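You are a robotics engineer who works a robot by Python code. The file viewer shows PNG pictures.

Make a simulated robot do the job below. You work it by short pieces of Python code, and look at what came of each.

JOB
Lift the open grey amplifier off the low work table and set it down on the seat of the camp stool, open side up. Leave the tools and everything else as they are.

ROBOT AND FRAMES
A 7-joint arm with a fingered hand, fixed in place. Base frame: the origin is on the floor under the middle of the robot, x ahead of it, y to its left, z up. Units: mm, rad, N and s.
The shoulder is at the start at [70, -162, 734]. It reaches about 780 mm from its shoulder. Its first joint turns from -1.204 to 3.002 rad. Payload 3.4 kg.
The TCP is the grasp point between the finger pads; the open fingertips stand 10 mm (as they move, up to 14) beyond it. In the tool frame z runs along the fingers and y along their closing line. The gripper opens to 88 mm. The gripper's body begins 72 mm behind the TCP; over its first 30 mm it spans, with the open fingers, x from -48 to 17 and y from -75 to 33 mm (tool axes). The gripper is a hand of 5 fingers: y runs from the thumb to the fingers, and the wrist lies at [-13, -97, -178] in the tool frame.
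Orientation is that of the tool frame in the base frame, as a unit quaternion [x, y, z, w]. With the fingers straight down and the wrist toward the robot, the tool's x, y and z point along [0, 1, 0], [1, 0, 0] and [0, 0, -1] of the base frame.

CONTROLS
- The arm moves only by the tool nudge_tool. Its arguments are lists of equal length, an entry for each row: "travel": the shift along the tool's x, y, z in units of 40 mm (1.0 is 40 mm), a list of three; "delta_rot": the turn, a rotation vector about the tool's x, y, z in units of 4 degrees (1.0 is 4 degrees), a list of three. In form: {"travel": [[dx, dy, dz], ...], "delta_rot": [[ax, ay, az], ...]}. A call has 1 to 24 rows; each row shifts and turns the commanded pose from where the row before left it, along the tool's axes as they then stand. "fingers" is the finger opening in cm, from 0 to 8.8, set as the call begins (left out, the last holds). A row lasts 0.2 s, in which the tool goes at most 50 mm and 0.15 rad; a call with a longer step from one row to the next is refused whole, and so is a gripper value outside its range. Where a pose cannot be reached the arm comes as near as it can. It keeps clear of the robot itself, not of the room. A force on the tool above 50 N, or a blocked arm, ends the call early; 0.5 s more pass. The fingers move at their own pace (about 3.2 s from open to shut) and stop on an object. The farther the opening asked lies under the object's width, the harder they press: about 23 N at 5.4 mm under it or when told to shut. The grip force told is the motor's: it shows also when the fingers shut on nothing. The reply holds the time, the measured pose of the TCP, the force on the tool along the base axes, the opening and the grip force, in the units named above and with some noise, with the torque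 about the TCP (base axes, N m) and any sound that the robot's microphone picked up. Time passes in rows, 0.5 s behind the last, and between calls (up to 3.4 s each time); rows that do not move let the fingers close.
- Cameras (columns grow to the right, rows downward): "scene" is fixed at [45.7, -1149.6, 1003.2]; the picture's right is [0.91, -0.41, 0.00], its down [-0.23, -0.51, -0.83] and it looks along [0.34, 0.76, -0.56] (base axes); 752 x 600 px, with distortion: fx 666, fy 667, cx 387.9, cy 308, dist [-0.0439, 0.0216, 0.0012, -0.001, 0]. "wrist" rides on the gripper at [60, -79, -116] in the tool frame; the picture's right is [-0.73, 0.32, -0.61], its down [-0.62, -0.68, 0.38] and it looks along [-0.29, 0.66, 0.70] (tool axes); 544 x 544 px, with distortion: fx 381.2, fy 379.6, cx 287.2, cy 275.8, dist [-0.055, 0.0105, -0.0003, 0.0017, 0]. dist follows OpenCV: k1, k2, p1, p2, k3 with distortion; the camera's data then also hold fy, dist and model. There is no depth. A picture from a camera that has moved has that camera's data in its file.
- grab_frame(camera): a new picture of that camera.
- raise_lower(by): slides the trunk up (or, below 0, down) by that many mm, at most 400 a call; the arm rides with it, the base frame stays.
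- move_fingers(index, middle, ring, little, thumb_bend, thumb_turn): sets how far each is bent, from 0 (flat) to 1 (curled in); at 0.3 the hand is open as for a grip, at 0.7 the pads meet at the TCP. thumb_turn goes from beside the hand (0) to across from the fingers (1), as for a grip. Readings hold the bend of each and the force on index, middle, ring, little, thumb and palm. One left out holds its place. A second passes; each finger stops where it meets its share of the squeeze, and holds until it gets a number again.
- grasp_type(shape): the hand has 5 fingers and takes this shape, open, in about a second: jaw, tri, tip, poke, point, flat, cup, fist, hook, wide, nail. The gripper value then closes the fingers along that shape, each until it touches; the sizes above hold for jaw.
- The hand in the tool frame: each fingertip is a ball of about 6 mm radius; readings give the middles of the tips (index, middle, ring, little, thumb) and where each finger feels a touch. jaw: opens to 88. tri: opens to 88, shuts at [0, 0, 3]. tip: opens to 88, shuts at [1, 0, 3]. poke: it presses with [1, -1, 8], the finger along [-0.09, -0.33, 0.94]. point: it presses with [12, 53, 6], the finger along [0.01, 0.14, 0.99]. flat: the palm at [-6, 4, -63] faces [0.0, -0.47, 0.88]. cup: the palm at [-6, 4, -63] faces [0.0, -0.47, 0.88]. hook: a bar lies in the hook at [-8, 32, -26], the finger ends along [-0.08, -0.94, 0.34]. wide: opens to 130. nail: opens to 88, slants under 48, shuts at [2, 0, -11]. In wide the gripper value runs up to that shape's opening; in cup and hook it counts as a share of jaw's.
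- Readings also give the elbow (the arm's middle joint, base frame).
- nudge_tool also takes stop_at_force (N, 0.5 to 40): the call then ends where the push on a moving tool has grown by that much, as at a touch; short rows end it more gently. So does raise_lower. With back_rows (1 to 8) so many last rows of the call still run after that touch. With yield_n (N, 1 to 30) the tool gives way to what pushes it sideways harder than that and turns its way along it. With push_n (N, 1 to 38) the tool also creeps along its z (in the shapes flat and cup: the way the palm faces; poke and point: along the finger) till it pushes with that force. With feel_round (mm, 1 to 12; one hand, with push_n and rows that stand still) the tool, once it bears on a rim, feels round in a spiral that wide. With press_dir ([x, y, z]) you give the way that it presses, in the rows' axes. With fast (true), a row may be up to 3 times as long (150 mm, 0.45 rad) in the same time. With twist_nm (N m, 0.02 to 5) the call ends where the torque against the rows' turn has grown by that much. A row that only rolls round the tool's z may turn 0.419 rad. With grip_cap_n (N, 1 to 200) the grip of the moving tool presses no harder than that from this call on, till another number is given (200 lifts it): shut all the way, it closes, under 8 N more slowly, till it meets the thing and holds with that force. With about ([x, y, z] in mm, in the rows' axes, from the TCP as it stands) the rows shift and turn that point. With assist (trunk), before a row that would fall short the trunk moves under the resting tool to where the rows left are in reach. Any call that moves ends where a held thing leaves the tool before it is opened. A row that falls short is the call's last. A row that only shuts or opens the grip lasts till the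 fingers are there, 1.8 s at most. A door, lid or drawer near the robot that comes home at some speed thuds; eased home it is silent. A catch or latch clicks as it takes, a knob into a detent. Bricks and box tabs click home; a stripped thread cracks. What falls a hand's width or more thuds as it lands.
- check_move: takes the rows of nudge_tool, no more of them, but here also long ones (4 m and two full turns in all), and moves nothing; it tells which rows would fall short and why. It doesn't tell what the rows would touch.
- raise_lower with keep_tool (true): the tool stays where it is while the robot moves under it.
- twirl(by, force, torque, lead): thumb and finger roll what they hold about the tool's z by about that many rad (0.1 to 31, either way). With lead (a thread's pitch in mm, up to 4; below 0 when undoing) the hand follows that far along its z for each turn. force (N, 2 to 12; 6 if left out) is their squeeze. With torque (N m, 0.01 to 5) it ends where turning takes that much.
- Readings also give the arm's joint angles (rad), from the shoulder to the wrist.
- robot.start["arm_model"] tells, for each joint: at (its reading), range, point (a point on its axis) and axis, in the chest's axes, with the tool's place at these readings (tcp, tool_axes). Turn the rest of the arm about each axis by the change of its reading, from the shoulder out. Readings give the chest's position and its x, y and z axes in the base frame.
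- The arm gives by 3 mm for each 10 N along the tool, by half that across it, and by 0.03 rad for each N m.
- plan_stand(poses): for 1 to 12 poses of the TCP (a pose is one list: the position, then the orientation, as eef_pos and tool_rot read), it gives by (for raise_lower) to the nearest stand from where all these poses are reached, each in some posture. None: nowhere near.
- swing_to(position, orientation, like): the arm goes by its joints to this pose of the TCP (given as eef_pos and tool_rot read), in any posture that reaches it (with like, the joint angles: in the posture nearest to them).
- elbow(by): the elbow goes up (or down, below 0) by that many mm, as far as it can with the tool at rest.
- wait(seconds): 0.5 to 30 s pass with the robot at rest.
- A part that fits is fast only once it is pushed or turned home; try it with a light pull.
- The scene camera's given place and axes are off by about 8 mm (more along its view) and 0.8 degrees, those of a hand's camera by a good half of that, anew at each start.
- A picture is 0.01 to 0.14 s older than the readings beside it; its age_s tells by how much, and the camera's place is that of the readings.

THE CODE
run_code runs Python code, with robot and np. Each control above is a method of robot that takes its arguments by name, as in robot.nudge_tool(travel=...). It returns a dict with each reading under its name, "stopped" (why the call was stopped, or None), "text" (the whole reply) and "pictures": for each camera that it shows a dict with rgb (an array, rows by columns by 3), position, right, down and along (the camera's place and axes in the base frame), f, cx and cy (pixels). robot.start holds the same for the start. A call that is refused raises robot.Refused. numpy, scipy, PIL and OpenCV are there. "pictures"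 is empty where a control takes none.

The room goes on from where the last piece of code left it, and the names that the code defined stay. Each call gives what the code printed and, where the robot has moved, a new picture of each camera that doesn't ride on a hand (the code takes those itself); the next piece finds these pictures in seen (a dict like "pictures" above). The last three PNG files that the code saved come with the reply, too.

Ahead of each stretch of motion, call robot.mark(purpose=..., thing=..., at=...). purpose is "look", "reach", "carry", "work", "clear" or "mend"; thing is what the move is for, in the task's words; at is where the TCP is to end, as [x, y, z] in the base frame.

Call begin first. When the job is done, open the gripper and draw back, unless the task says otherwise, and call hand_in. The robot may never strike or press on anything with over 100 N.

Request:
begin()

```text
The code runs in /workdir/runs/start0.
time_s: 0.0
eef_pos: [450.6, -310.8, 623.0]
tool_rot: [0.707, 0.707, 0.001, 0.0]
force: [0.0, -0.3, 0.4]
wrist_torque: [-0.02, 0.0, 0.02]
grip_width: 87.6
finger_force: 0.1
shape: jaw
bend: [0.3, 0.3, 0.3, 0.3, 0.3, 0.97]
finger forces: [0.0, 0.0, 0.0, 0.1, 0.0, 0.1]
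fingertips: [[5.3, 48.2, 1.8], [-9.0, 49.5, 3.5], [-23.3, 50.1, 0.0], [-36.1, 48.2, -15.9], [0.0, -50.0, 0.9]]
joint angles: [1.009, 1.368, -0.675, 2.114, 1.248, -1.415, 0.668]
elbow: [147.8, -461.6, 708.6]
trunk travel left (down, up): [-220.0, 720.0]
chest position: [0.3, -1.1, 734.9]
chest axes: [[1.0, 0.0004, -0.0002], [-0.0004, 1.0, 0.0023], [0.0002, -0.0023, 1.0]]
at 0 s; pictures: scene
```

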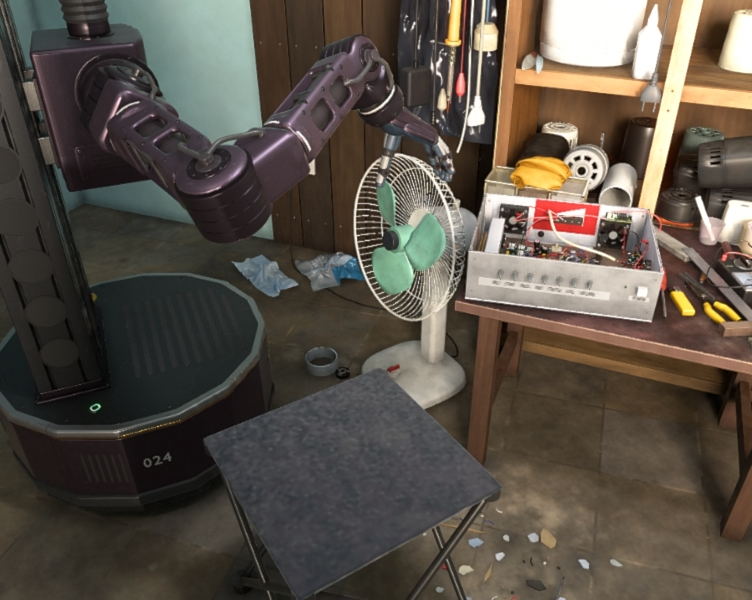

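```python
from PIL import Image
import cv2, json
print(robot.start.keys())
print(robot.start['arm_model'])
s=robot.grab_frame(camera='scene'); w=robot.grab_frame(camera='wrist')
print(s['text']); print(w['text'])
S0=s['pictures']['scene']; W0=w['pictures']['wrist']
for P in (S0,W0): print({k:v for k,v in P.items() if k!='rgb'})
Image.fromarray(S0['rgb']).crop((440,160,752,380)).resize((1404,990),Image.LANCZOS).save('a.png')
Image.fromarray(W0['rgb']).resize((1088,1088),Image.LANCZOS).save('w.png')
Image.fromarray(S0['rgb']).resize((1504,1200),Image.LANCZOS).save('s.png')
```

```text
dict_keys(['stopped', 'text', 'time_s', 'eef_pos', 'tool_rot', 'force', 'wrist_torque', 'grip_width', 'finger_force', 'shape', 'bend', 'finger forces', 'fingertips', 'joint angles', 'elbow', 'trunk travel left (down, up)', 'chest position', 'chest axes', 'pictures', 'arm_model'])
{'at': [1.00828, 1.36851, -0.67474, 2.11359, 1.24774, -1.41459, 0.66829], 'range': [[-1.15192, 2.96706], [-0.40143, 2.56563], [-2.56563, 2.56563], [0.03491, 2.51327], [-2.86234, 2.86234], [-1.41372, 1.41372], [-3.00197, 3.00197]], 'point': [[69.8, -93.4, 0.2], [69.8, -160.0, 0.4], [85.6, -250.8, -9.3], [149.0, -459.1, -22.5], [226.4, -429.8, 8.3], [352.8, -320.8, 68.7], [385.9, -320.9, 24.8]], 'axis': [[0.0, -1.0, 0.0023], [-0.5332, -0.0019, -0.846], [0.1699, -0.9799, -0.1049], [-0.314, -0.1547, 0.9367], [0.712, 0.6142, 0.3402], [0.4958, -0.7829, 0.3759], [0.6019, -0.0023, -0.7986]], 'slides': [False, False, False, False, False, False, False], 'tcp': [449.6, -308.8, -109.2], 'tool_axes': [[-0.0012, 1.0, -0.0037], [1.0, 0.0012, 0.0001], [0.0001, -0.0037, -1.0]]}
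taken
taken
{'position': array([   45.7, -1149.6,  1003.2]), 'right': array([ 0.9138, -0.4061,  0.    ]), 'down': array([-0.2266, -0.51  , -0.8298]), 'along': array([ 0.337 ,  0.7583, -0.5581]), 'f': 666.0, 'cx': 387.9, 'cy': 308.0, 'fy': 667.0, 'dist': array([-0.0439,  0.0216,  0.0012, -0.001 ,  0.    ]), 'model': 'radial', 'age_s': 0.095}
{'position': array([ 371.4, -252.7,  739. ]), 'right': array([ 0.3245, -0.7253,  0.6072]), 'down': array([-0.6808, -0.6247, -0.3825]), 'along': array([ 0.6567, -0.2893, -0.6965]), 'f': 381.2, 'cx': 287.2, 'cy': 275.8, 'fy': 379.6, 'dist': array([-0.055 ,  0.0105, -0.0003,  0.0017,  0.    ]), 'model': 'radial', 'age_s': 0.117}
at 0 s; pictures: a.png, w.png, s.png
```

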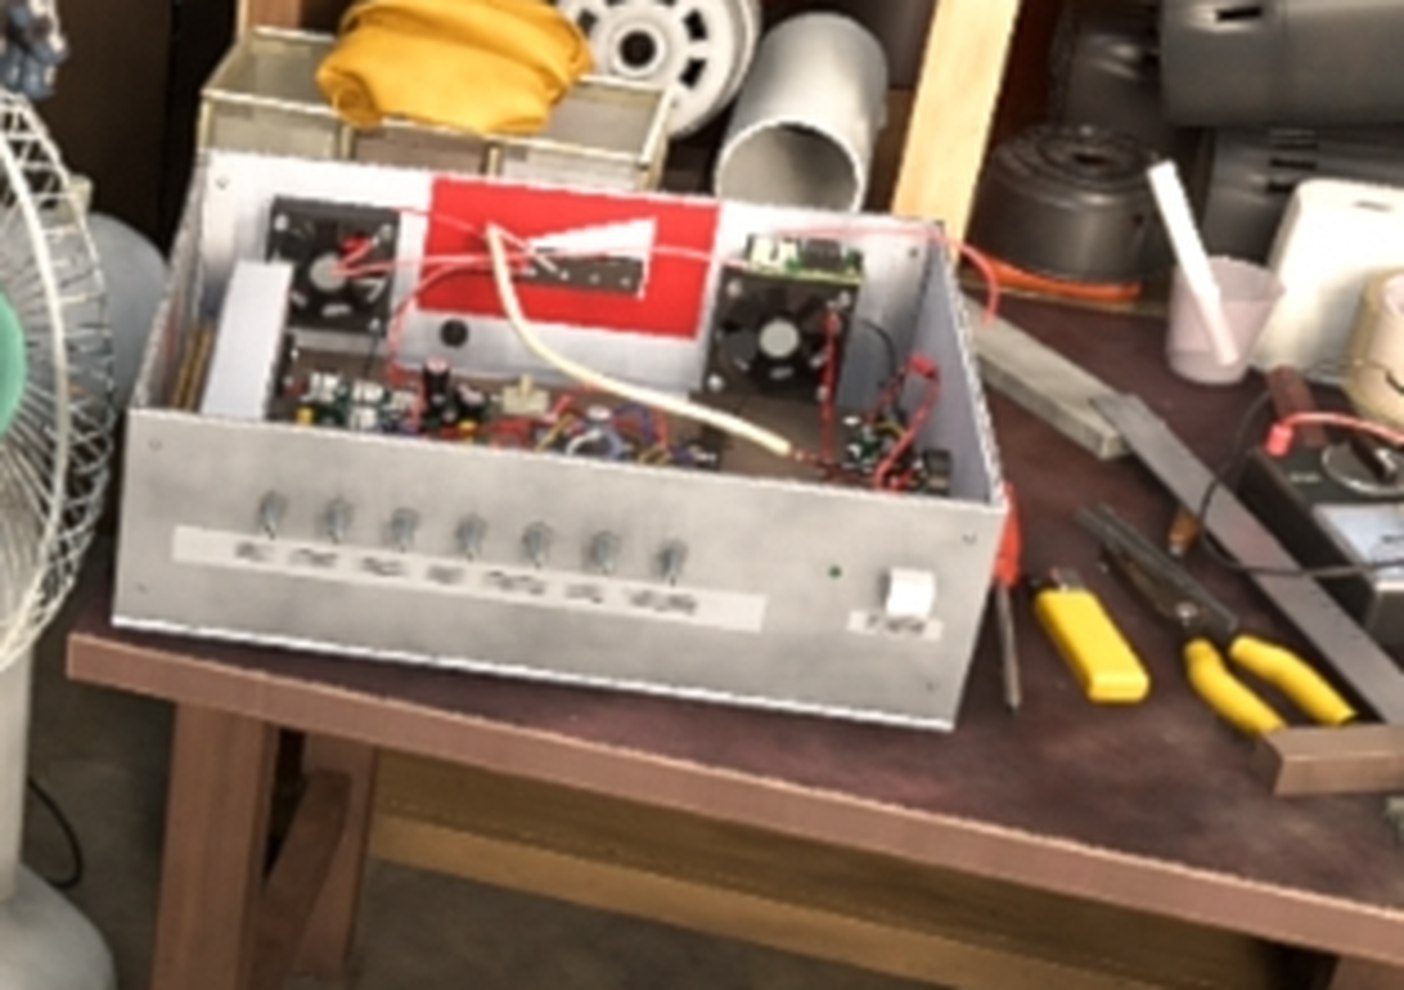

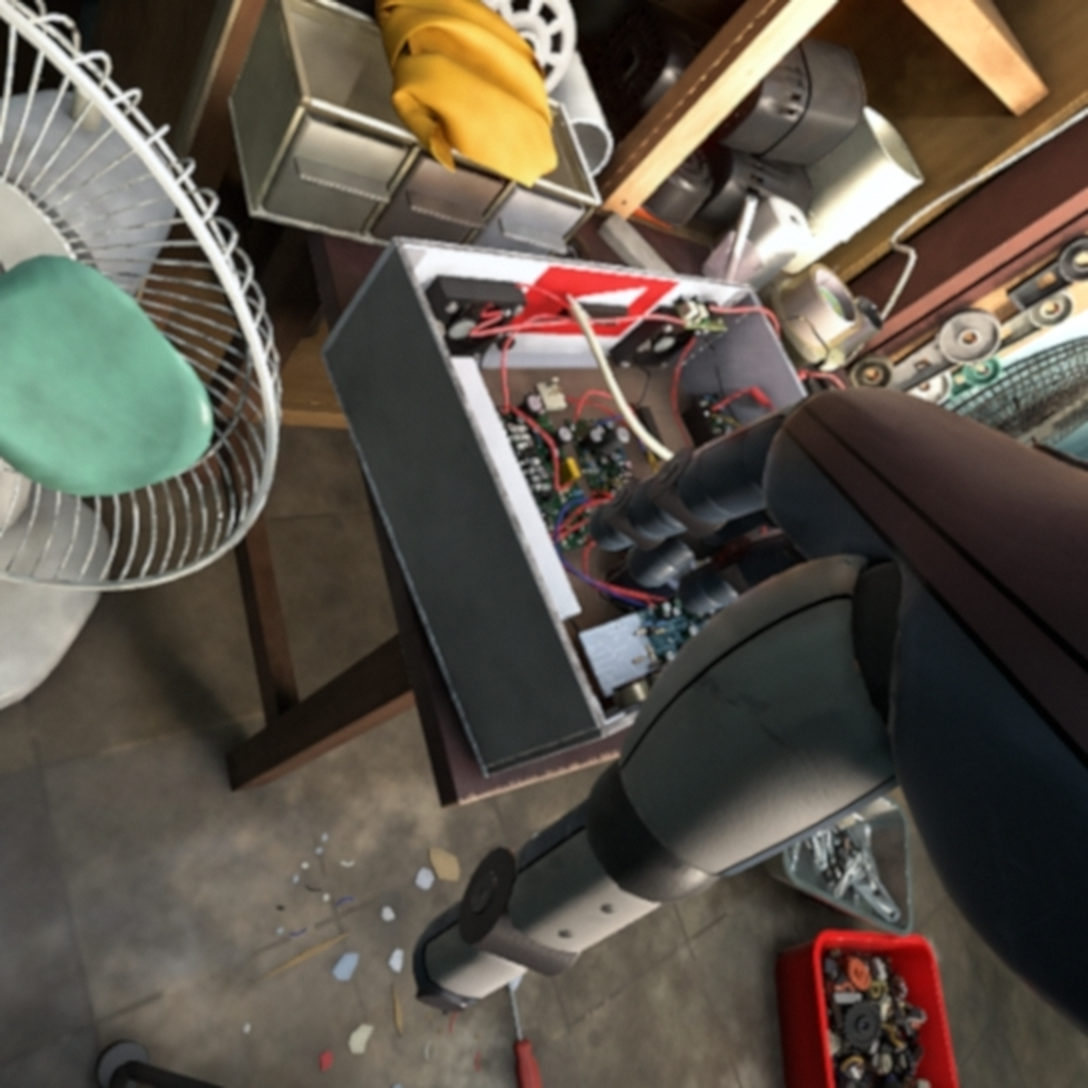

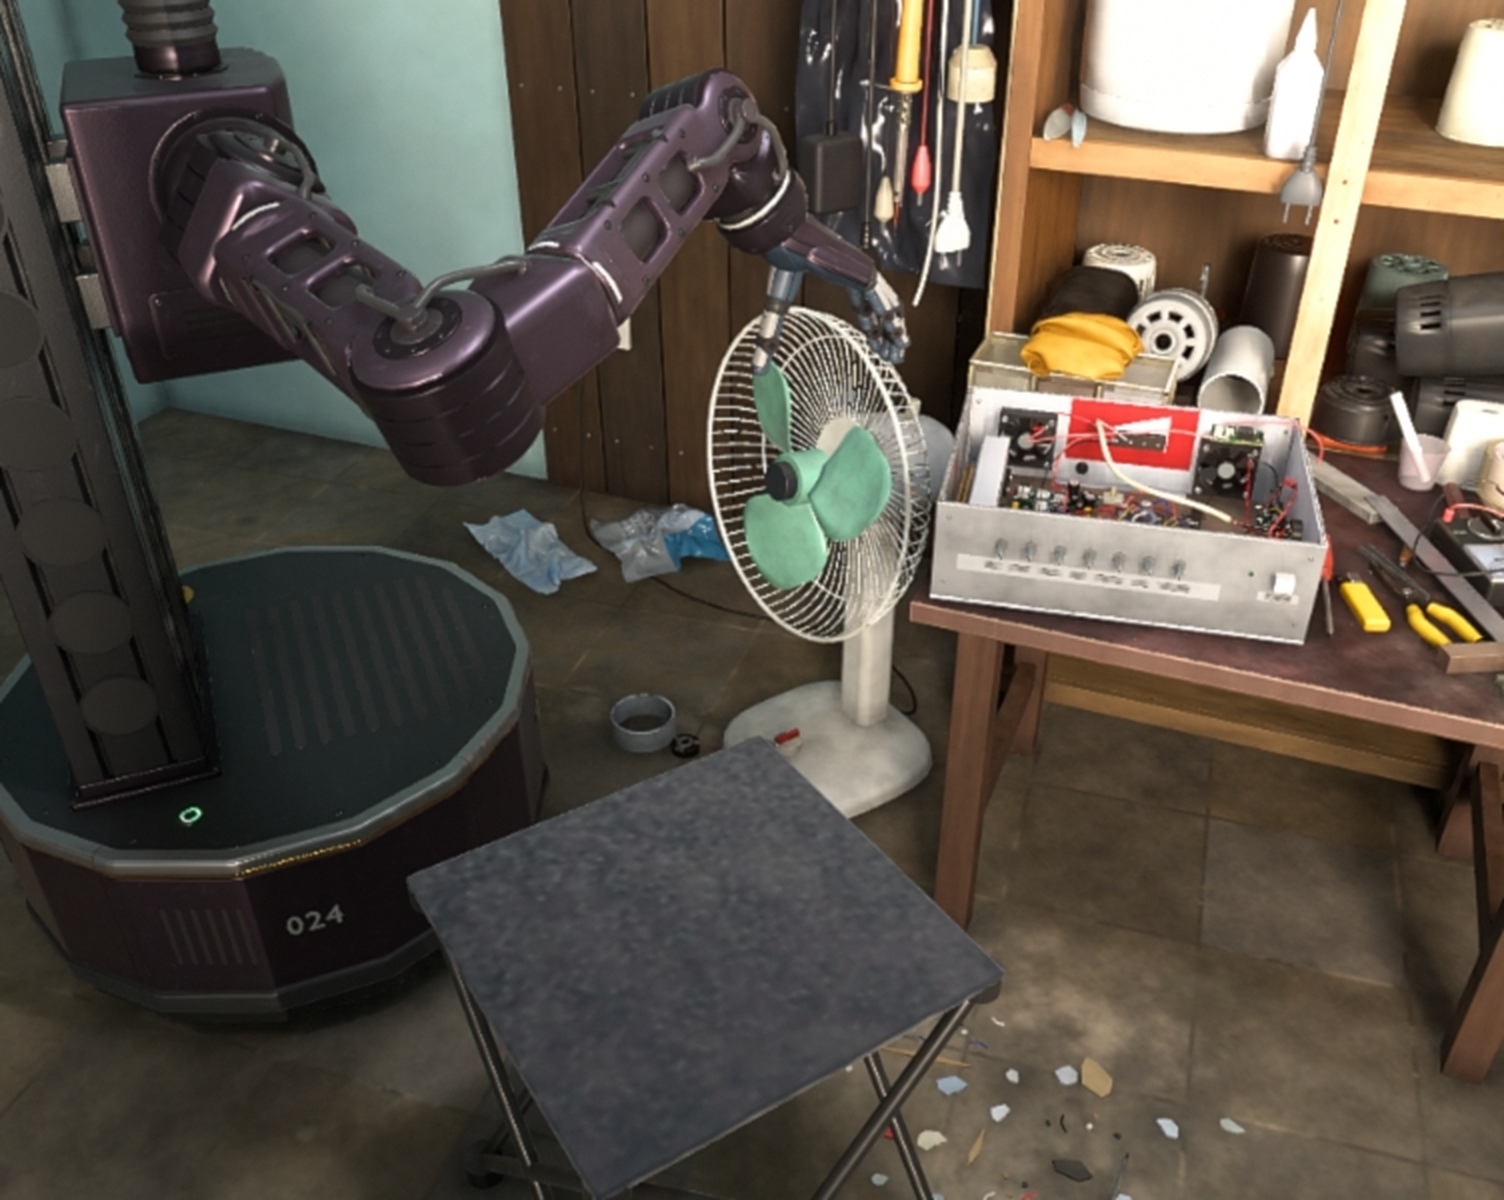

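```python
from scipy.spatial.transform import Rotation as Rot
from scipy.optimize import least_squares
np.set_printoptions(precision=2,suppress=True)
def K(P): return np.array([[P['f'],0,P['cx']],[0,P['fy'],P['cy']],[0,0,1.]])
def ray(P,u,v):
    p=cv2.undistortPoints(np.array([[[u,v]]],float),K(P),np.array(P['dist']))[0,0]
    d=p[0]*P['right']+p[1]*P['down']+P['along']
    return np.array(P['position'],float),d/np.linalg.norm(d)
def proj(P,X):
    X=np.atleast_2d(np.array(X,float))-P['position']
    c=np.stack([X@P['right'],X@P['down'],X@P['along']],1)
    return cv2.projectPoints(c,np.zeros(3),np.zeros(3),K(P),np.array(P['dist']))[0][:,0]
def tri(*rs):
    A=np.zeros((3,3));b=np.zeros(3)
    for o,d in rs:
        M=np.eye(3)-np.outer(d,d);A+=M;b+=M@o
    X=np.linalg.solve(A,b)
    return X,[np.linalg.norm(np.cross(X-o,d)) for o,d in rs]
def onz(P,u,v,z):
    o,d=ray(P,u,v);return o+d*(z-o[2])/d[2]
def crop(P,box,sc,name,pts=None):
    im=Image.fromarray(P['rgb']).crop(box).resize((int((box[2]-box[0])*sc),int((box[3]-box[1])*sc)),Image.BICUBIC)
    a=np.array(im)
    if pts is not None:
        for u,v in pts: cv2.circle(a,(int((u+.5-box[0])*sc),int((v+.5-box[1])*sc)),3,(0,255,0),-1)
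    Image.fromarray(a).save(name)
sa=lambda x,y:(440+x/4.5-.5,160+y/4.5-.5)
w2=lambda x,y:(x/2-.5,y/2-.5)
pairs={'FLt':((131,410),(603,730)),'BLt':((205,152),(395,240)),'BRt':((942,222),(750,285)),'FLb':((112,625),(487,775)),'tablecorner':((70,634),(455,800))}
for k,(a,b) in pairs.items():
    print(k,tri(ray(S0,*sa(*a)),ray(W0,*w2(*b))))
for z in (480,490,500,510):
    print(z,[onz(S0,*sa(*p),z) for p in [(131,410),(1005,510),(942,222),(205,152)]])
for z in (350,400,450):
    c=[onz(S0,*w2(*p),z) for p in [(408,877),(765,737),(1004,973),(596,1195)]]
    print(z,c,[np.linalg.norm(c[i]-c[i-1]) for i in range(4)])
crop(W0,(150,100,420,400),4,'w.png')
```

```text
FLt (array([ 519.82, -388.68,  512.53]), [np.float64(2.0042174563715487), np.float64(2.0042174563712325)])
BLt (array([ 660.27, -203.78,  506.73]), [np.float64(2.852032380015041), np.float64(2.8520323800149807)])
BRt (array([ 885.3 , -377.62,  511.74]), [np.float64(4.91548378379397), np.float64(4.915483783794021)])
FLb (array([ 517.87, -389.93,  426.78]), [np.float64(1.705103667628707), np.float64(1.7051036676287352)])
tablecorner (array([ 503.07, -383.46,  421.94]), [np.float64(0.0999829591164037), np.float64(0.09998295911604718)])
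480 [array([ 548.33, -339.97,  480.  ]), array([ 788.55, -521.9 ,  480.  ]), array([ 929.38, -335.73,  480.  ]), array([ 688.61, -157.36,  480.  ])]
490 [array([ 538.72, -355.44,  490.  ]), array([ 774.36, -533.9 ,  490.  ]), array([ 912.49, -351.29,  490.  ]), array([ 676.32, -176.33,  490.  ])]
500 [array([ 529.11, -370.92,  500.  ]), array([ 760.16, -545.9 ,  500.  ]), array([ 895.6 , -366.85,  500.  ]), array([ 664.03, -195.29,  500.  ])]
510 [array([ 519.51, -386.39,  510.  ]), array([ 745.96, -557.89,  510.  ]), array([ 878.71, -382.4 ,  510.  ]), array([ 651.74, -214.26,  510.  ])]
350 [array([  80.92, -450.07,  350.  ]), array([ 364.2 , -410.44,  350.  ]), array([ 408.07, -687.4 ,  350.  ]), array([ 126.28, -729.72,  350.  ])] [np.float64(283.29969336621417), np.float64(286.0369179371792), np.float64(280.41887559898004), np.float64(284.9489474966608)]
400 [array([  78.23, -503.62,  400.  ]), array([ 339.82, -467.02,  400.  ]), array([ 380.33, -722.78,  400.  ]), array([ 120.11, -761.86,  400.  ])] [np.float64(261.61416876684086), np.float64(264.1418691054906), np.float64(258.9538667503134), np.float64(263.137178704816)]
450 [array([  75.53, -557.16,  450.  ]), array([ 315.44, -523.6 ,  450.  ]), array([ 352.6 , -758.16,  450.  ]), array([ 113.95, -794.  ,  450.  ])] [np.float64(239.92864416746744), np.float64(242.24682027380211), np.float64(237.4888579016469), np.float64(241.32540991297114)]
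at 0 s; pictures: w.png
```

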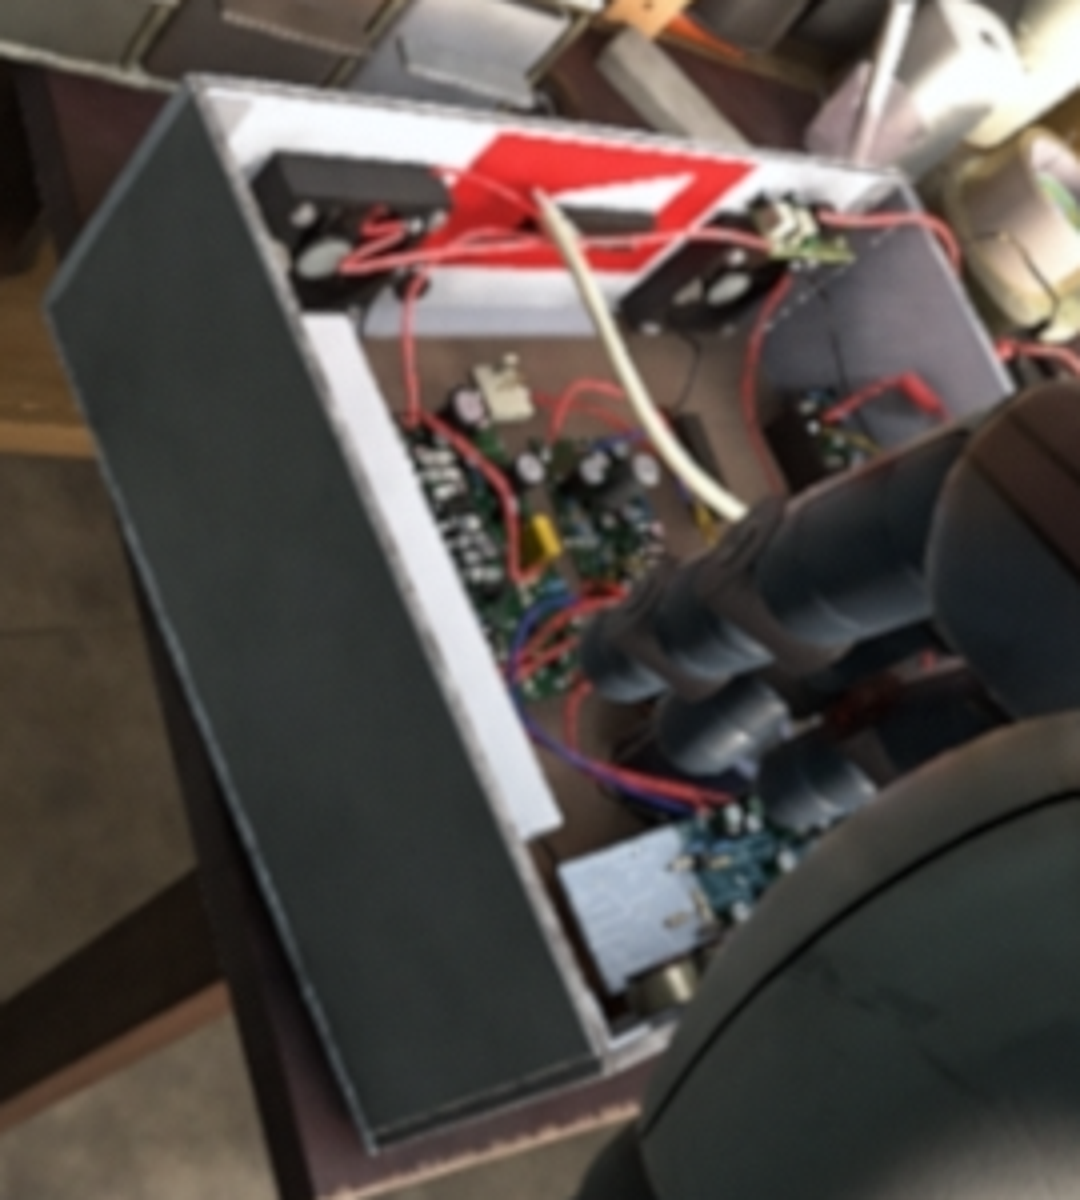

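```python
w4=lambda x,y:(150+x/4-.5,100+y/4-.5)
FL=np.array([519.8,-387.5,510]); U=np.array([.797,-.604,0]); V=np.array([.604,.797,0])
def loc(X): X=np.array(X); return np.array([(X-FL)@U,(X-FL)@V,X[2]])
X,e=tri(ray(S0,*sa(292,264)),ray(W0,*w4(350,316)));print('hs far right',X,loc(X),e)
z=X[2]
print(loc(onz(S0,*sa(237,262),z)),loc(onz(S0,*sa(200,412),z)),loc(onz(S0,*sa(265,418),z)),loc(onz(W0,*w4(562,825),z)))
for zz in (0,10,20):
    print('feet',onz(S0,*w2(485,1163),zz),onz(W0,*w2(122,1065),zz))
# floor debris for camera check
for a,b in [((1097,1077),(443,863)),((951,1085),(346,966)),((932,1139),(361,1038)),((1067,1075),(424,878)),((1000,1113),(396,960))]:
    print(tri(ray(S0,*w2(*a)),ray(W0,*w2(*b))))
# average several frames for less grain
def avg(cam,n=6):
    ps=[robot.grab_frame(camera=cam)['pictures'][cam] for _ in range(n)]
    P=dict(ps[-1]);P['rgb']=np.mean([p['rgb'] for p in ps],0).round().astype(np.uint8);return P
S0=avg('scene')
crop(S0,(455,180,565,280),10,'a.png')
crop(S0,(340,70,480,210),8,'h.png')
crop(S0,(190,350,520,600),4,'s.png')
```

```text
hs far right [ 665.25 -264.79  483.07] [ 41.81 185.66 483.07] [np.float64(2.4797246293027073), np.float64(2.479724629302739)]
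[ 19.54 177.53 483.07] [ 18.75  53.78 483.07] [ 41.8   54.77 483.07] [ 44.88  50.23 483.07]
feet [  92.77 -438.73   -0.  ] [ 357.22 -405.58    0.  ]
feet [  92.3  -445.81   10.  ] [ 357.41 -403.51   10.  ]
feet [  91.83 -452.9    20.  ] [ 357.6  -401.45   20.  ]
(array([ 615.84, -576.02,   -1.52]), [np.float64(0.38952568279753025), np.float64(0.3895256827976851)])
(array([ 490.64, -530.91,    0.93]), [np.float64(0.2428467612517555), np.float64(0.24284676125165217)])
(array([ 446.92, -573.21,    3.35]), [np.float64(0.14151035297265988), np.float64(0.14151035297259765)])
(array([ 592.5 , -563.57,   -0.69]), [np.float64(0.8584502579009493), np.float64(0.8584502579008467)])
(array([ 515.62, -573.28,    0.28]), [np.float64(0.422263774847683), np.float64(0.4222637748475968)])
at 0 s; pictures: a.png, h.png, s.png
```

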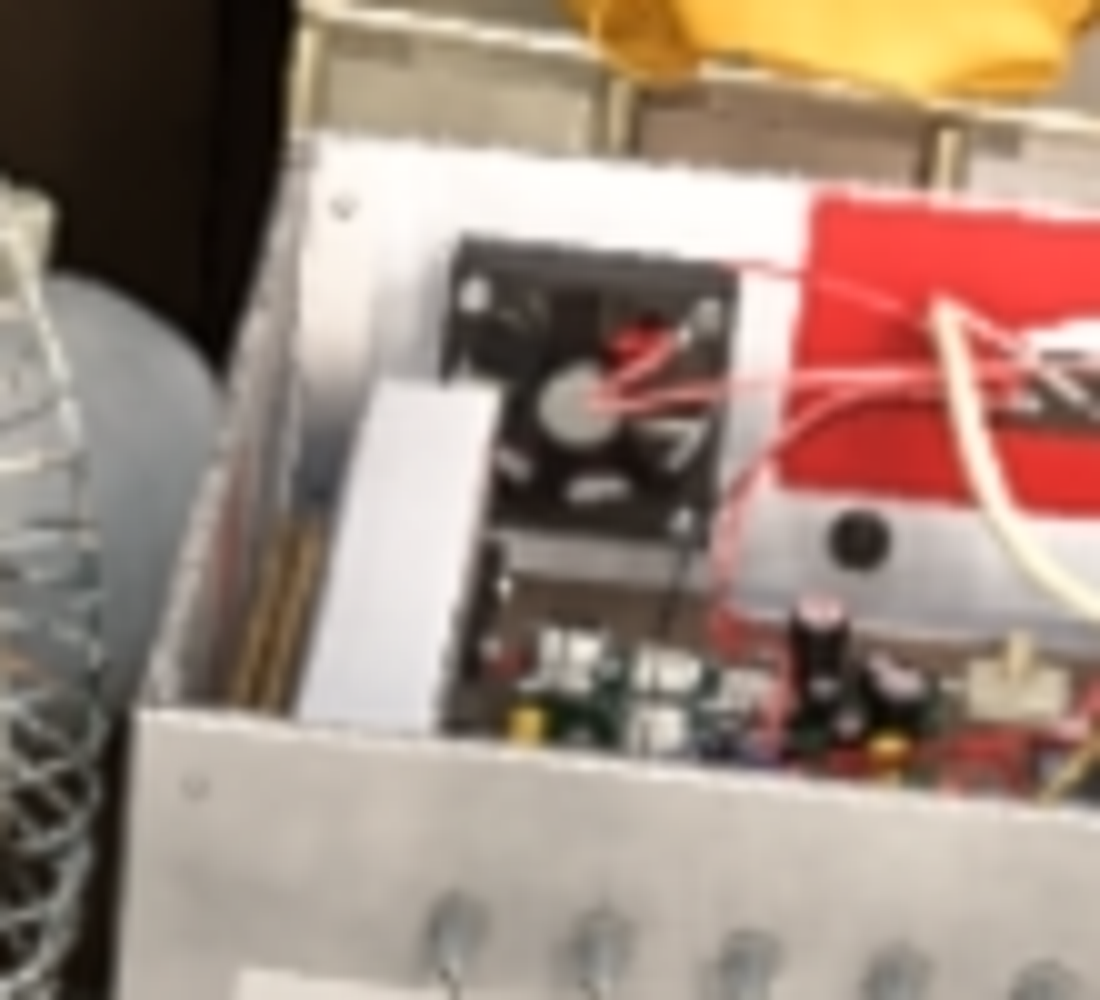

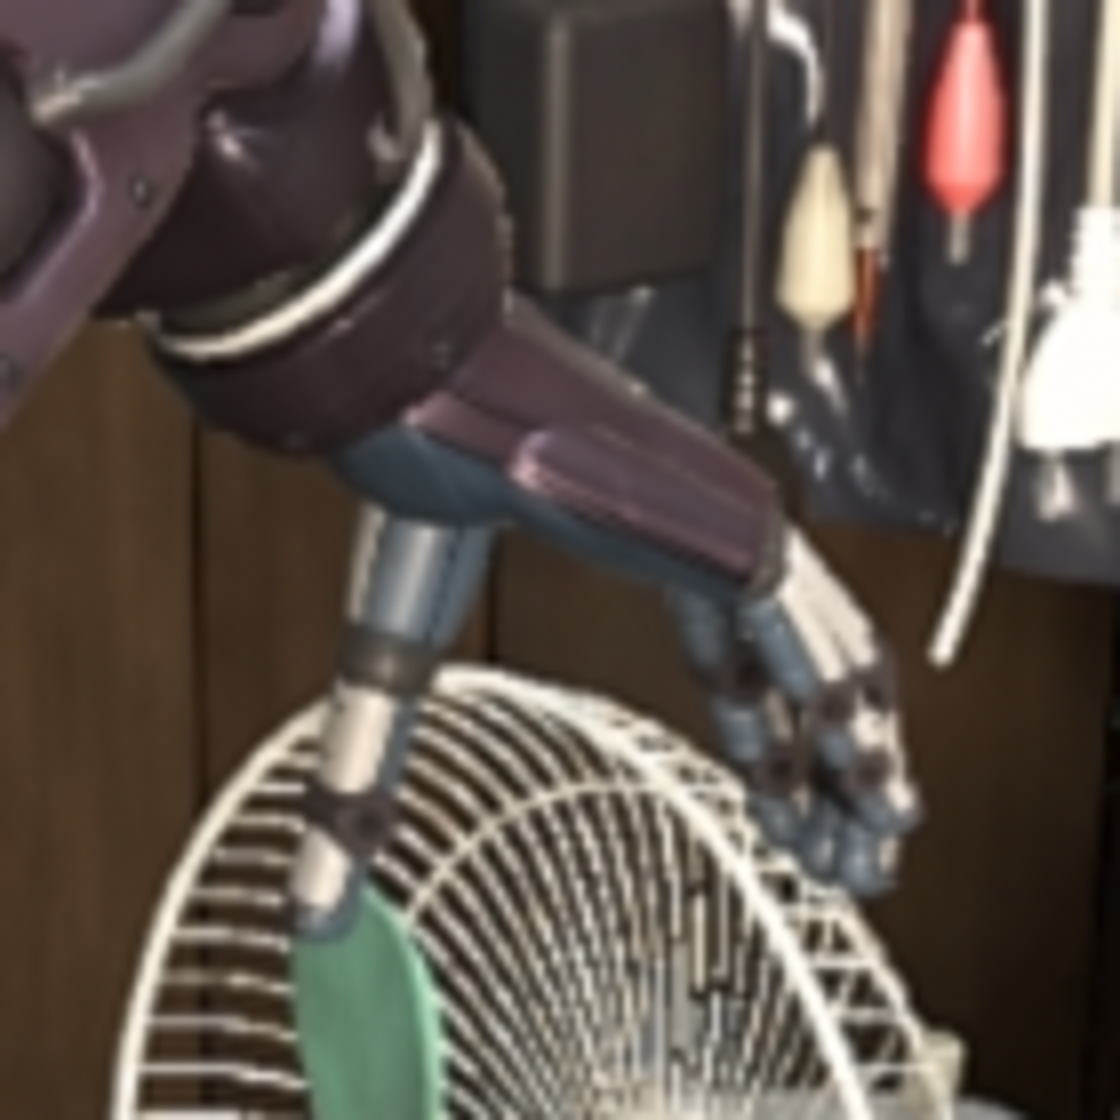

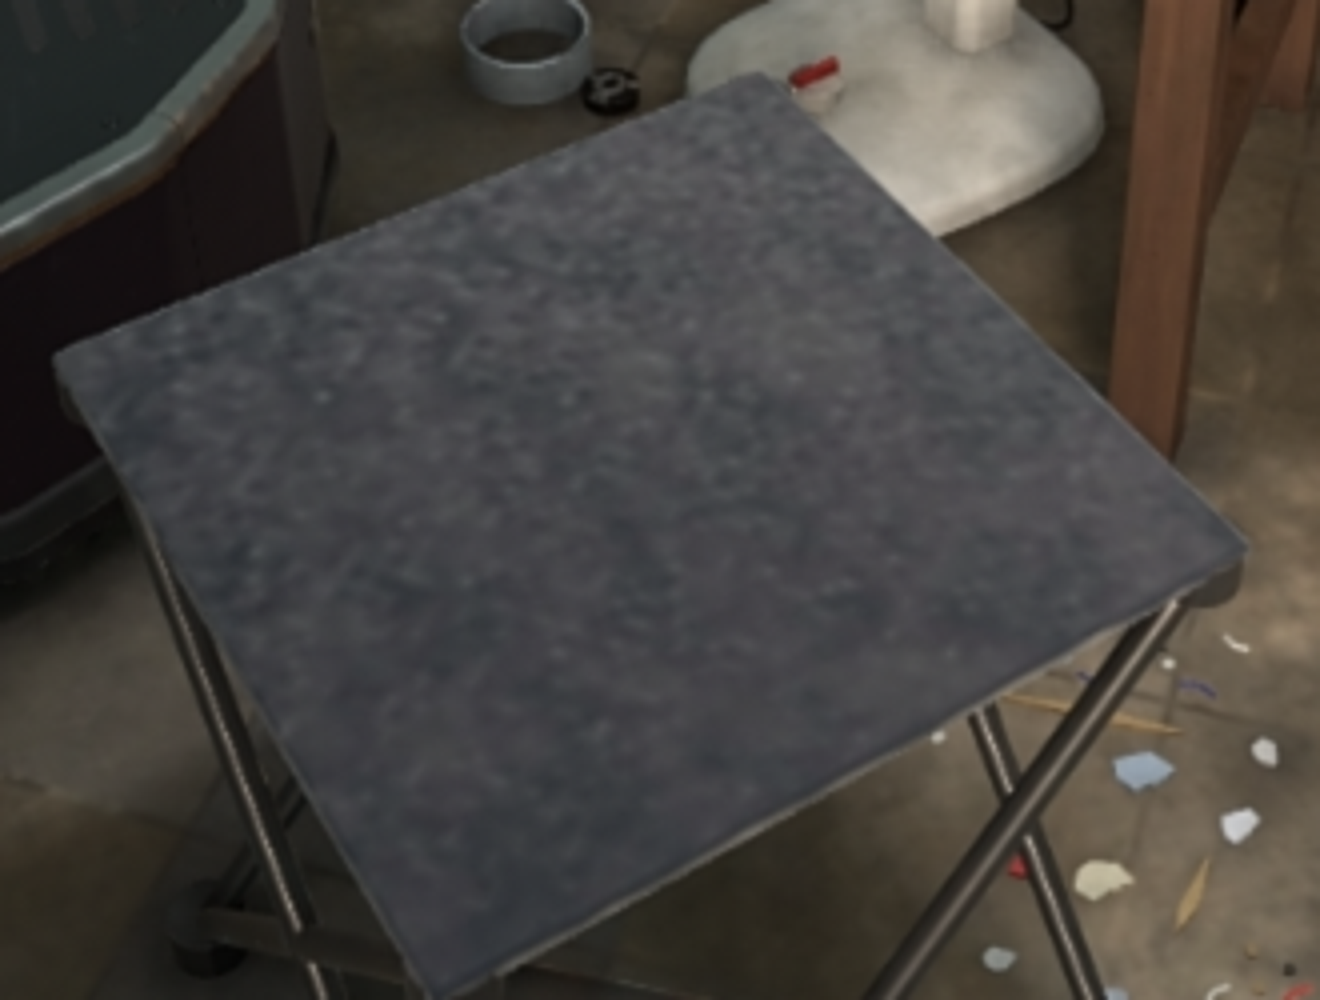

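```python
st=robot.start
P0=np.array(st['eef_pos']);R0=Rot.from_quat(st['tool_rot']).as_matrix()
tips=np.array(st['fingertips'])
pp=proj(S0,P0+tips@R0.T);print((pp+.5-[340,70])*8)
pw=proj(W0,P0+tips@R0.T);print((pw+.5)*2)
crop(S0,(340,70,480,210),8,'h.png',pp)
W0=avg('wrist')
Wb=dict(W0);Wb['rgb']=(255*(W0['rgb']/255.)**.55).astype(np.uint8)
crop(Wb,(190,170,544,524),3,'w.png',pw)
print('table left edge',[loc(onz(W0,*w2(*p),422)) for p in [(455,800),(310,235),(400,570)]])
h8=lambda x,y:(340+x/8-.5,70+y/8-.5)
def ontoolx(P,uv,x):
    o,d=ray(P,*uv);o=R0.T@(o-P0);d=R0.T@d
    return o+d*(x-o[0])/d[0]
for n,p,x in [('th tip',(328,905),0),('th ip',(350,820),0),('th mcp',(392,665),0),('th base',(425,520),0),('idx',(690,600),5),('idx pip',(735,680),5),('idx dip',(765,770),5),('idx tip',(778,825),5),('lit mcp',(770,570),-36),('lit pip',(850,700),-36),('lit dip',(878,765),-36),('lit tip',(890,810),-36)]:
    print(n,ontoolx(S0,h8(*p),x))
```

```text
[[763.26 764.52]
 [804.16 798.57]
 [843.79 807.52]
 [871.75 751.7 ]
 [297.35 853.05]]
[[609.76 516.  ]
 [648.34 552.51]
 [698.54 581.37]
 [781.25 596.26]
 [451.86 941.36]]
table left edge [array([-15.91,  -6.92, 422.  ]), array([ 20.94, 309.07, 422.  ]), array([  0.26, 105.31, 422.  ])]
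th tip [  0.   -44.    12.13]
th ip [  0.   -39.51  -3.71]
th mcp [  0.   -31.11 -31.98]
th base [ -0.   -24.67 -57.97]
idx [  5.    31.36 -33.14]
idx pip [  5.    41.34 -16.11]
idx dip [ 5.   48.45  2.86]
idx tip [ 5.   51.72 14.49]
lit mcp [-36.    25.86 -53.28]
lit pip [-36.    43.22 -26.48]
lit dip [-36.    49.68 -13.04]
lit tip [-36.    52.69  -3.84]
at 0 s; pictures: h.png, w.png
```

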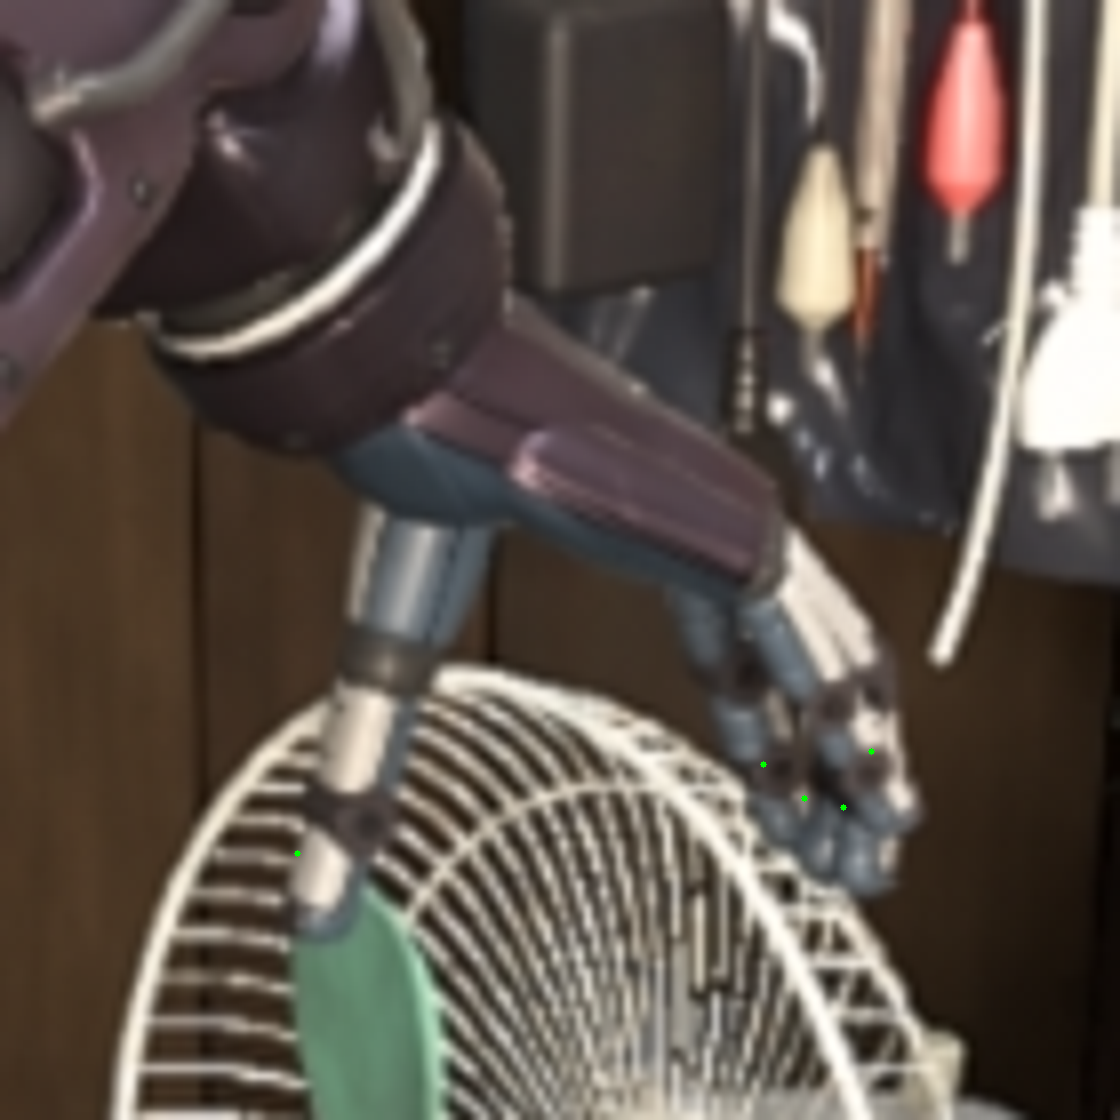

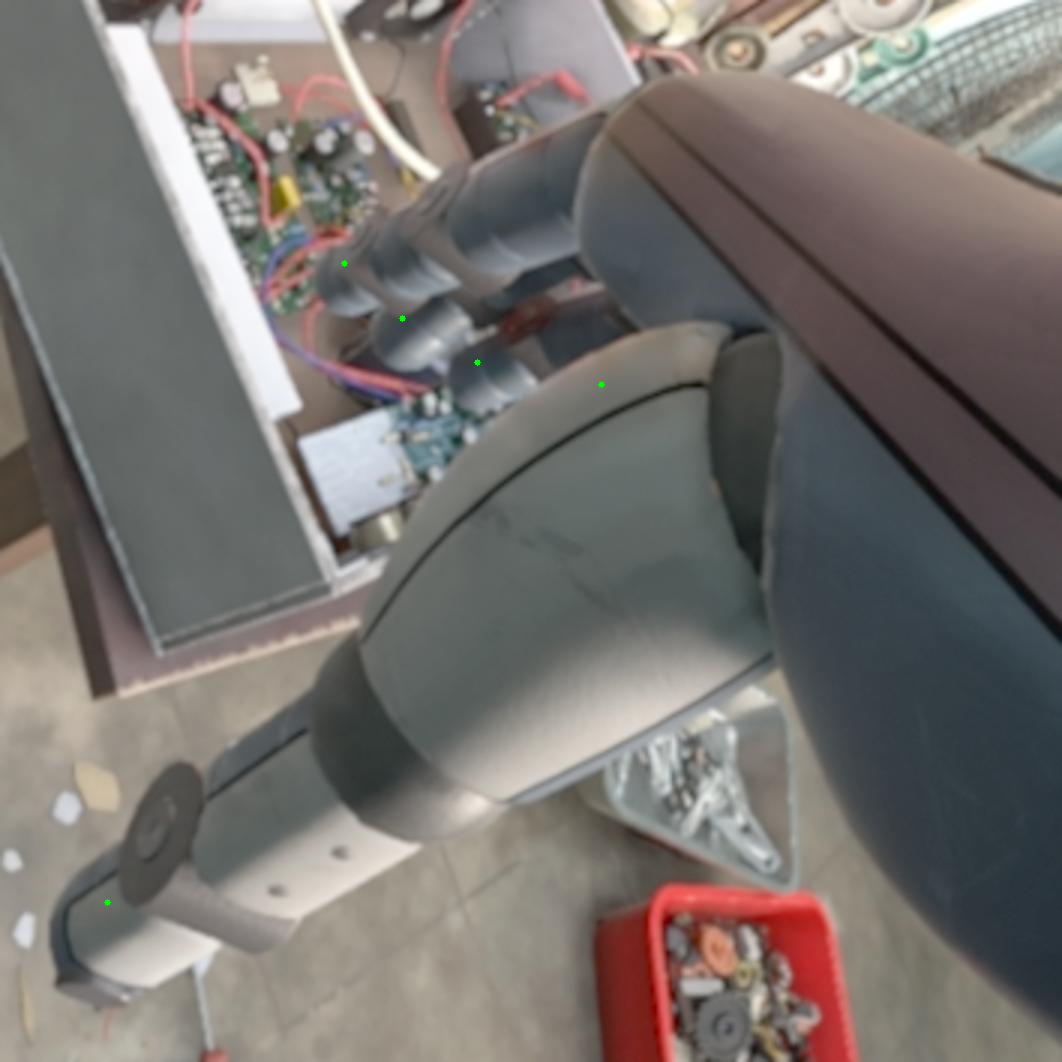

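```python
rs=[(795,309),(740,335),(715,390),(709,450),(722,530),(760,600),(825,639),(880,605),(905,550),(910,490),(895,420),(860,355)]
rw=[(22,0),(100,80),(180,190),(240,300),(270,400),(265,480),(225,545),(130,584),(40,580)]
def ringres(p):
    c=p[:3];n=np.array([np.cos(p[3])*np.cos(p[4]),np.sin(p[3])*np.cos(p[4]),np.sin(p[4])])
    a=np.cross(n,[0,0,1]);a/=np.linalg.norm(a);b=np.cross(n,a)
    t=np.linspace(0,2*np.pi,3000);X=c+p[5]*(np.outer(np.cos(t),a)+np.outer(np.sin(t),b))
    r=[]
    for P,pts in((S0,rs),(W0,rw)):
        for q in pts:
            o,d=ray(P,*w2(*q));r.append(np.linalg.norm(np.cross(X-o,d),axis=1).min())
    ringres.X=X
    return r
f=least_squares(ringres,[520,-50,450,3.6,0,160],x_scale=[10,10,10,.1,.1,10],diff_step=1e-3);print(f.x,f.fun)
ringres(f.x);RING=ringres.X[::100];print(np.c_[RING,[loc(x)[:2] for x in RING]])
def Rtool(yaw,tilt):
    yaw=np.radians(yaw);t=np.radians(tilt)
    u=np.array([np.cos(yaw),np.sin(yaw),0]);w=np.array([0,0,-1.])
    y=u*np.cos(t)-w*np.sin(t);z=u*np.sin(t)+w*np.cos(t)
    return np.stack([np.cross(y,z),y,z],1)
def rows(p,R,poses):
    T=[];D=[]
    for q,Q in poses:
        T.append((R.T@(np.array(q)-p)/40).tolist());D.append((np.degrees(Rot.from_matrix(R.T@Q).as_rotvec())/4).tolist());p=np.array(q,float);R=Q
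    return dict(travel=T,delta_rot=D)
for tilt in (15,28):
    g=FL+25*U+118*V;g[2]=462
    Rg=Rtool(-37,tilt)
    for yaw in (-82,8):
        Rp=Rtool(yaw,tilt);up=np.array([np.cos(np.radians(yaw)),np.sin(np.radians(yaw)),0])
        pl=np.array([247,-560,385.])-118*up
        poses=[(g+[0,0,100],Rg),(g,Rg),(g+[0,0,50],Rg),(pl+[0,0,125],Rp),(pl,Rp)]
        print(tilt,yaw,robot.check_move(**rows(P0,R0,poses))['text'])
        print(robot.plan_stand(poses=[list(p)+list(Rot.from_matrix(R).as_quat()) for p,R in poses])['text'])
```

```text
[551.6  -67.55 372.01   3.33   0.16 167.34] [3.05 0.08 0.54 0.41 0.41 1.29 0.6  0.81 1.33 1.22 2.21 5.75 5.09 3.54
 0.73 0.24 0.07 0.41 0.17 0.52 0.18]
[[ 520.72   96.92  372.01 -291.85  386.64]
 [ 515.98   92.31  337.64 -292.85  380.1 ]
 [ 512.8    80.7   304.78 -288.37  368.93]
 [ 511.31   62.62  274.86 -278.63  353.62]
 [ 511.59   38.84  249.19 -264.05  334.83]
 [ 513.62   10.4   228.89 -245.26  313.39]
 [ 517.3   -21.44  214.84 -223.09  290.24]
 [ 522.49  -55.3   207.68 -198.51  266.39]
 [ 528.95  -89.69  207.69 -172.59  242.88]
 [ 536.4  -123.12  214.9  -146.46  220.74]
 [ 544.51 -154.11  228.97 -121.27  200.94]
 [ 552.94 -181.32  249.3   -98.12  184.34]
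 [ 561.3  -203.55  275.    -78.03  171.67]
 [ 569.25 -219.84  304.94  -61.86  163.49]
 [ 576.42 -229.46  337.81  -50.33  160.15]
 [ 582.5  -232.01  372.18  -43.94  161.8 ]
 [ 587.23 -227.36  406.54  -42.98  168.36]
 [ 590.41 -215.72  439.39  -47.48  179.56]
 [ 591.89 -197.6   469.29  -57.25  194.89]
 [ 591.6  -173.8   494.94  -71.85  213.69]
 [ 589.57 -145.34  515.22  -90.66  235.14]
 [ 585.87 -113.49  529.22 -112.84  258.3 ]
 [ 580.68  -79.62  536.36 -137.44  282.15]
 [ 574.21  -45.23  536.3  -163.36  305.65]
 [ 566.76  -11.81  529.06 -189.49  327.79]
 [ 558.64   19.16  514.96 -214.67  347.57]
 [ 550.22   46.35  494.6  -237.8   364.15]
 [ 541.85   68.56  468.87 -257.88  376.8 ]
 [ 533.91   84.81  438.92 -274.03  384.96]
 [ 526.75   94.4   406.03 -285.53  388.27]]
15 -82 would fall short: row 4, 5 (row 4: joint 3, 6 at its end (1 is at the shoulder); short by 269.0 mm and 0.524 rad; another posture of the arm reaches the last pose; with assist the robot looks for a place from which the rows are in reach)
fingertips at the last pose, as now bent (base frame): [[241.0, -490.0, 397.0], [228.0, -494.0, 396.0], [214.0, -495.0, 399.0], [200.0, -491.0, 414.0], [223.0, -396.0, 372.0]]
by: 100.0
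15 8 every row is in reach
fingertips at the last pose, as now bent (base frame): [[176.0, -566.0, 397.0], [179.0, -579.0, 396.0], [180.0, -593.0, 399.0], [176.0, -607.0, 414.0], [82.0, -584.0, 372.0]]
by: -100.0
28 -82 would fall short: row 4, 5 (row 4: joint 3, 6 at its end (1 is at the shoulder); short by 338.0 mm and 0.663 rad; another posture of the arm reaches the last pose; with assist the robot looks for a place from which the rows are in reach)
fingertips at the last pose, as now bent (base frame): [[241.0, -487.0, 407.0], [227.0, -490.0, 407.0], [213.0, -491.0, 409.0], [199.0, -483.0, 423.0], [223.0, -401.0, 361.0]]
by: 100.0
28 8 every row is in reach
fingertips at the last pose, as now bent (base frame): [[172.0, -566.0, 407.0], [176.0, -580.0, 407.0], [176.0, -594.0, 410.0], [169.0, -608.0, 423.0], [86.0, -583.0, 362.0]]
by: -100.0
at 0 s; pictures: scene
```

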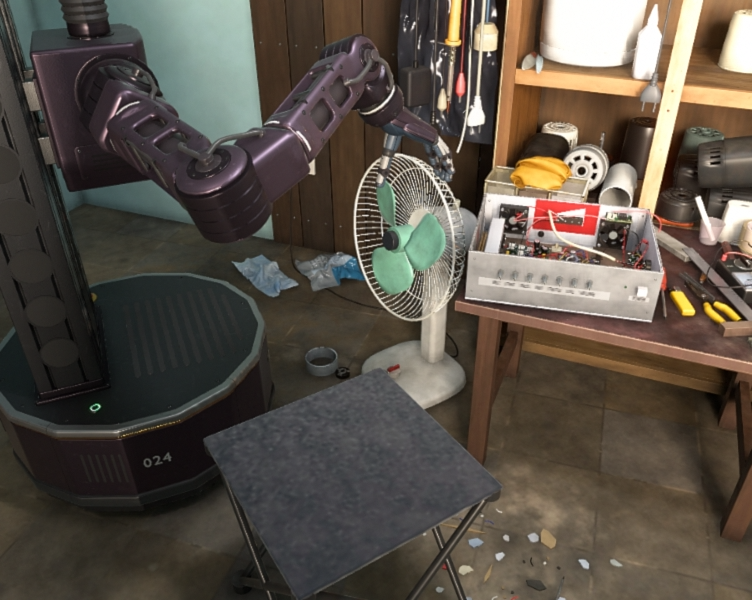

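```python
from scipy.spatial.transform import Slerp
def W(u,v,z): p=FL+u*U+v*V;p[2]=z;return p
def pose(r): return np.array(r['eef_pos'],float),Rot.from_quat(r['tool_rot']).as_matrix()
def line(p,R,q,Q,n,ease=True):
    s=np.arange(1,n+1)/n
    if ease: s=.35*s+.65*(3*s**2-2*s**3)
    sl=Slerp([0,1],Rot.from_matrix([R,Q]))
    return [(p+(q-p)*t,sl(min(t,1)).as_matrix()) for t in s]
CMD=[P0.copy(),R0.copy()]
LOG=[]
def go(poses,**k):
    r=robot.nudge_tool(**rows(CMD[0],CMD[1],poses),**k)
    CMD[0],CMD[1]=np.array(poses[-1][0],float),poses[-1][1]
    LOG.append(r);print(r['text'])
    p,R=pose(r);print('meas-cmd',p-CMD[0],np.degrees(Rot.from_matrix(CMD[1].T@R).as_rotvec()),'loc',loc(p))
    return r
q=W(-5,112,585)
robot.mark(purpose='reach',thing='open grey amplifier',at=W(25,120,462).tolist())
r=go(line(*CMD,q,Rtool(-37,22),9))
W1=avg('wrist');S1=avg('scene');r1=r
crop(W1,(0,0,544,544),2.5,'w.png')
```

```text
time_s: 2.8
eef_pos: [583.5, -295.5, 586.1]
tool_rot: [0.878, 0.44, 0.084, 0.171]
force: [-0.7, 0.1, -0.3]
wrist_torque: [0.03, 0.02, 0.01]
grip_width: 87.7
finger_force: 0.1
shape: jaw
bend: [0.3, 0.3, 0.3, 0.3, 0.3, 0.97]
finger forces: [0.0, 0.1, 0.0, 0.1, 0.1, 0.1]
fingertips: [[5.3, 48.2, 1.8], [-9.0, 49.5, 3.5], [-23.3, 50.1, 0.0], [-36.1, 48.2, -15.9], [0.0, -50.0, 0.9]]
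joint angles: [1.883, 0.915, -2.061, 1.883, 0.63, -1.408, 1.801]
elbow: [273.2, -390.9, 784.2]
joints allow a turn about the tool's z of: [0.698, -1.222]
trunk travel left (down, up): [-220.0, 720.0]
chest position: [0.7, -0.8, 734.6]
chest axes: [[1.0, 0.0, -0.0008], [0.0, 1.0, 0.0019], [0.0008, -0.0019, 1.0]]
meas-cmd [ 0.04 -0.28  1.1 ] [ 0.04 -0.08 -0.25] loc [ -4.8 111.8 586.1]
at 3 s; pictures: scene, w.png
```

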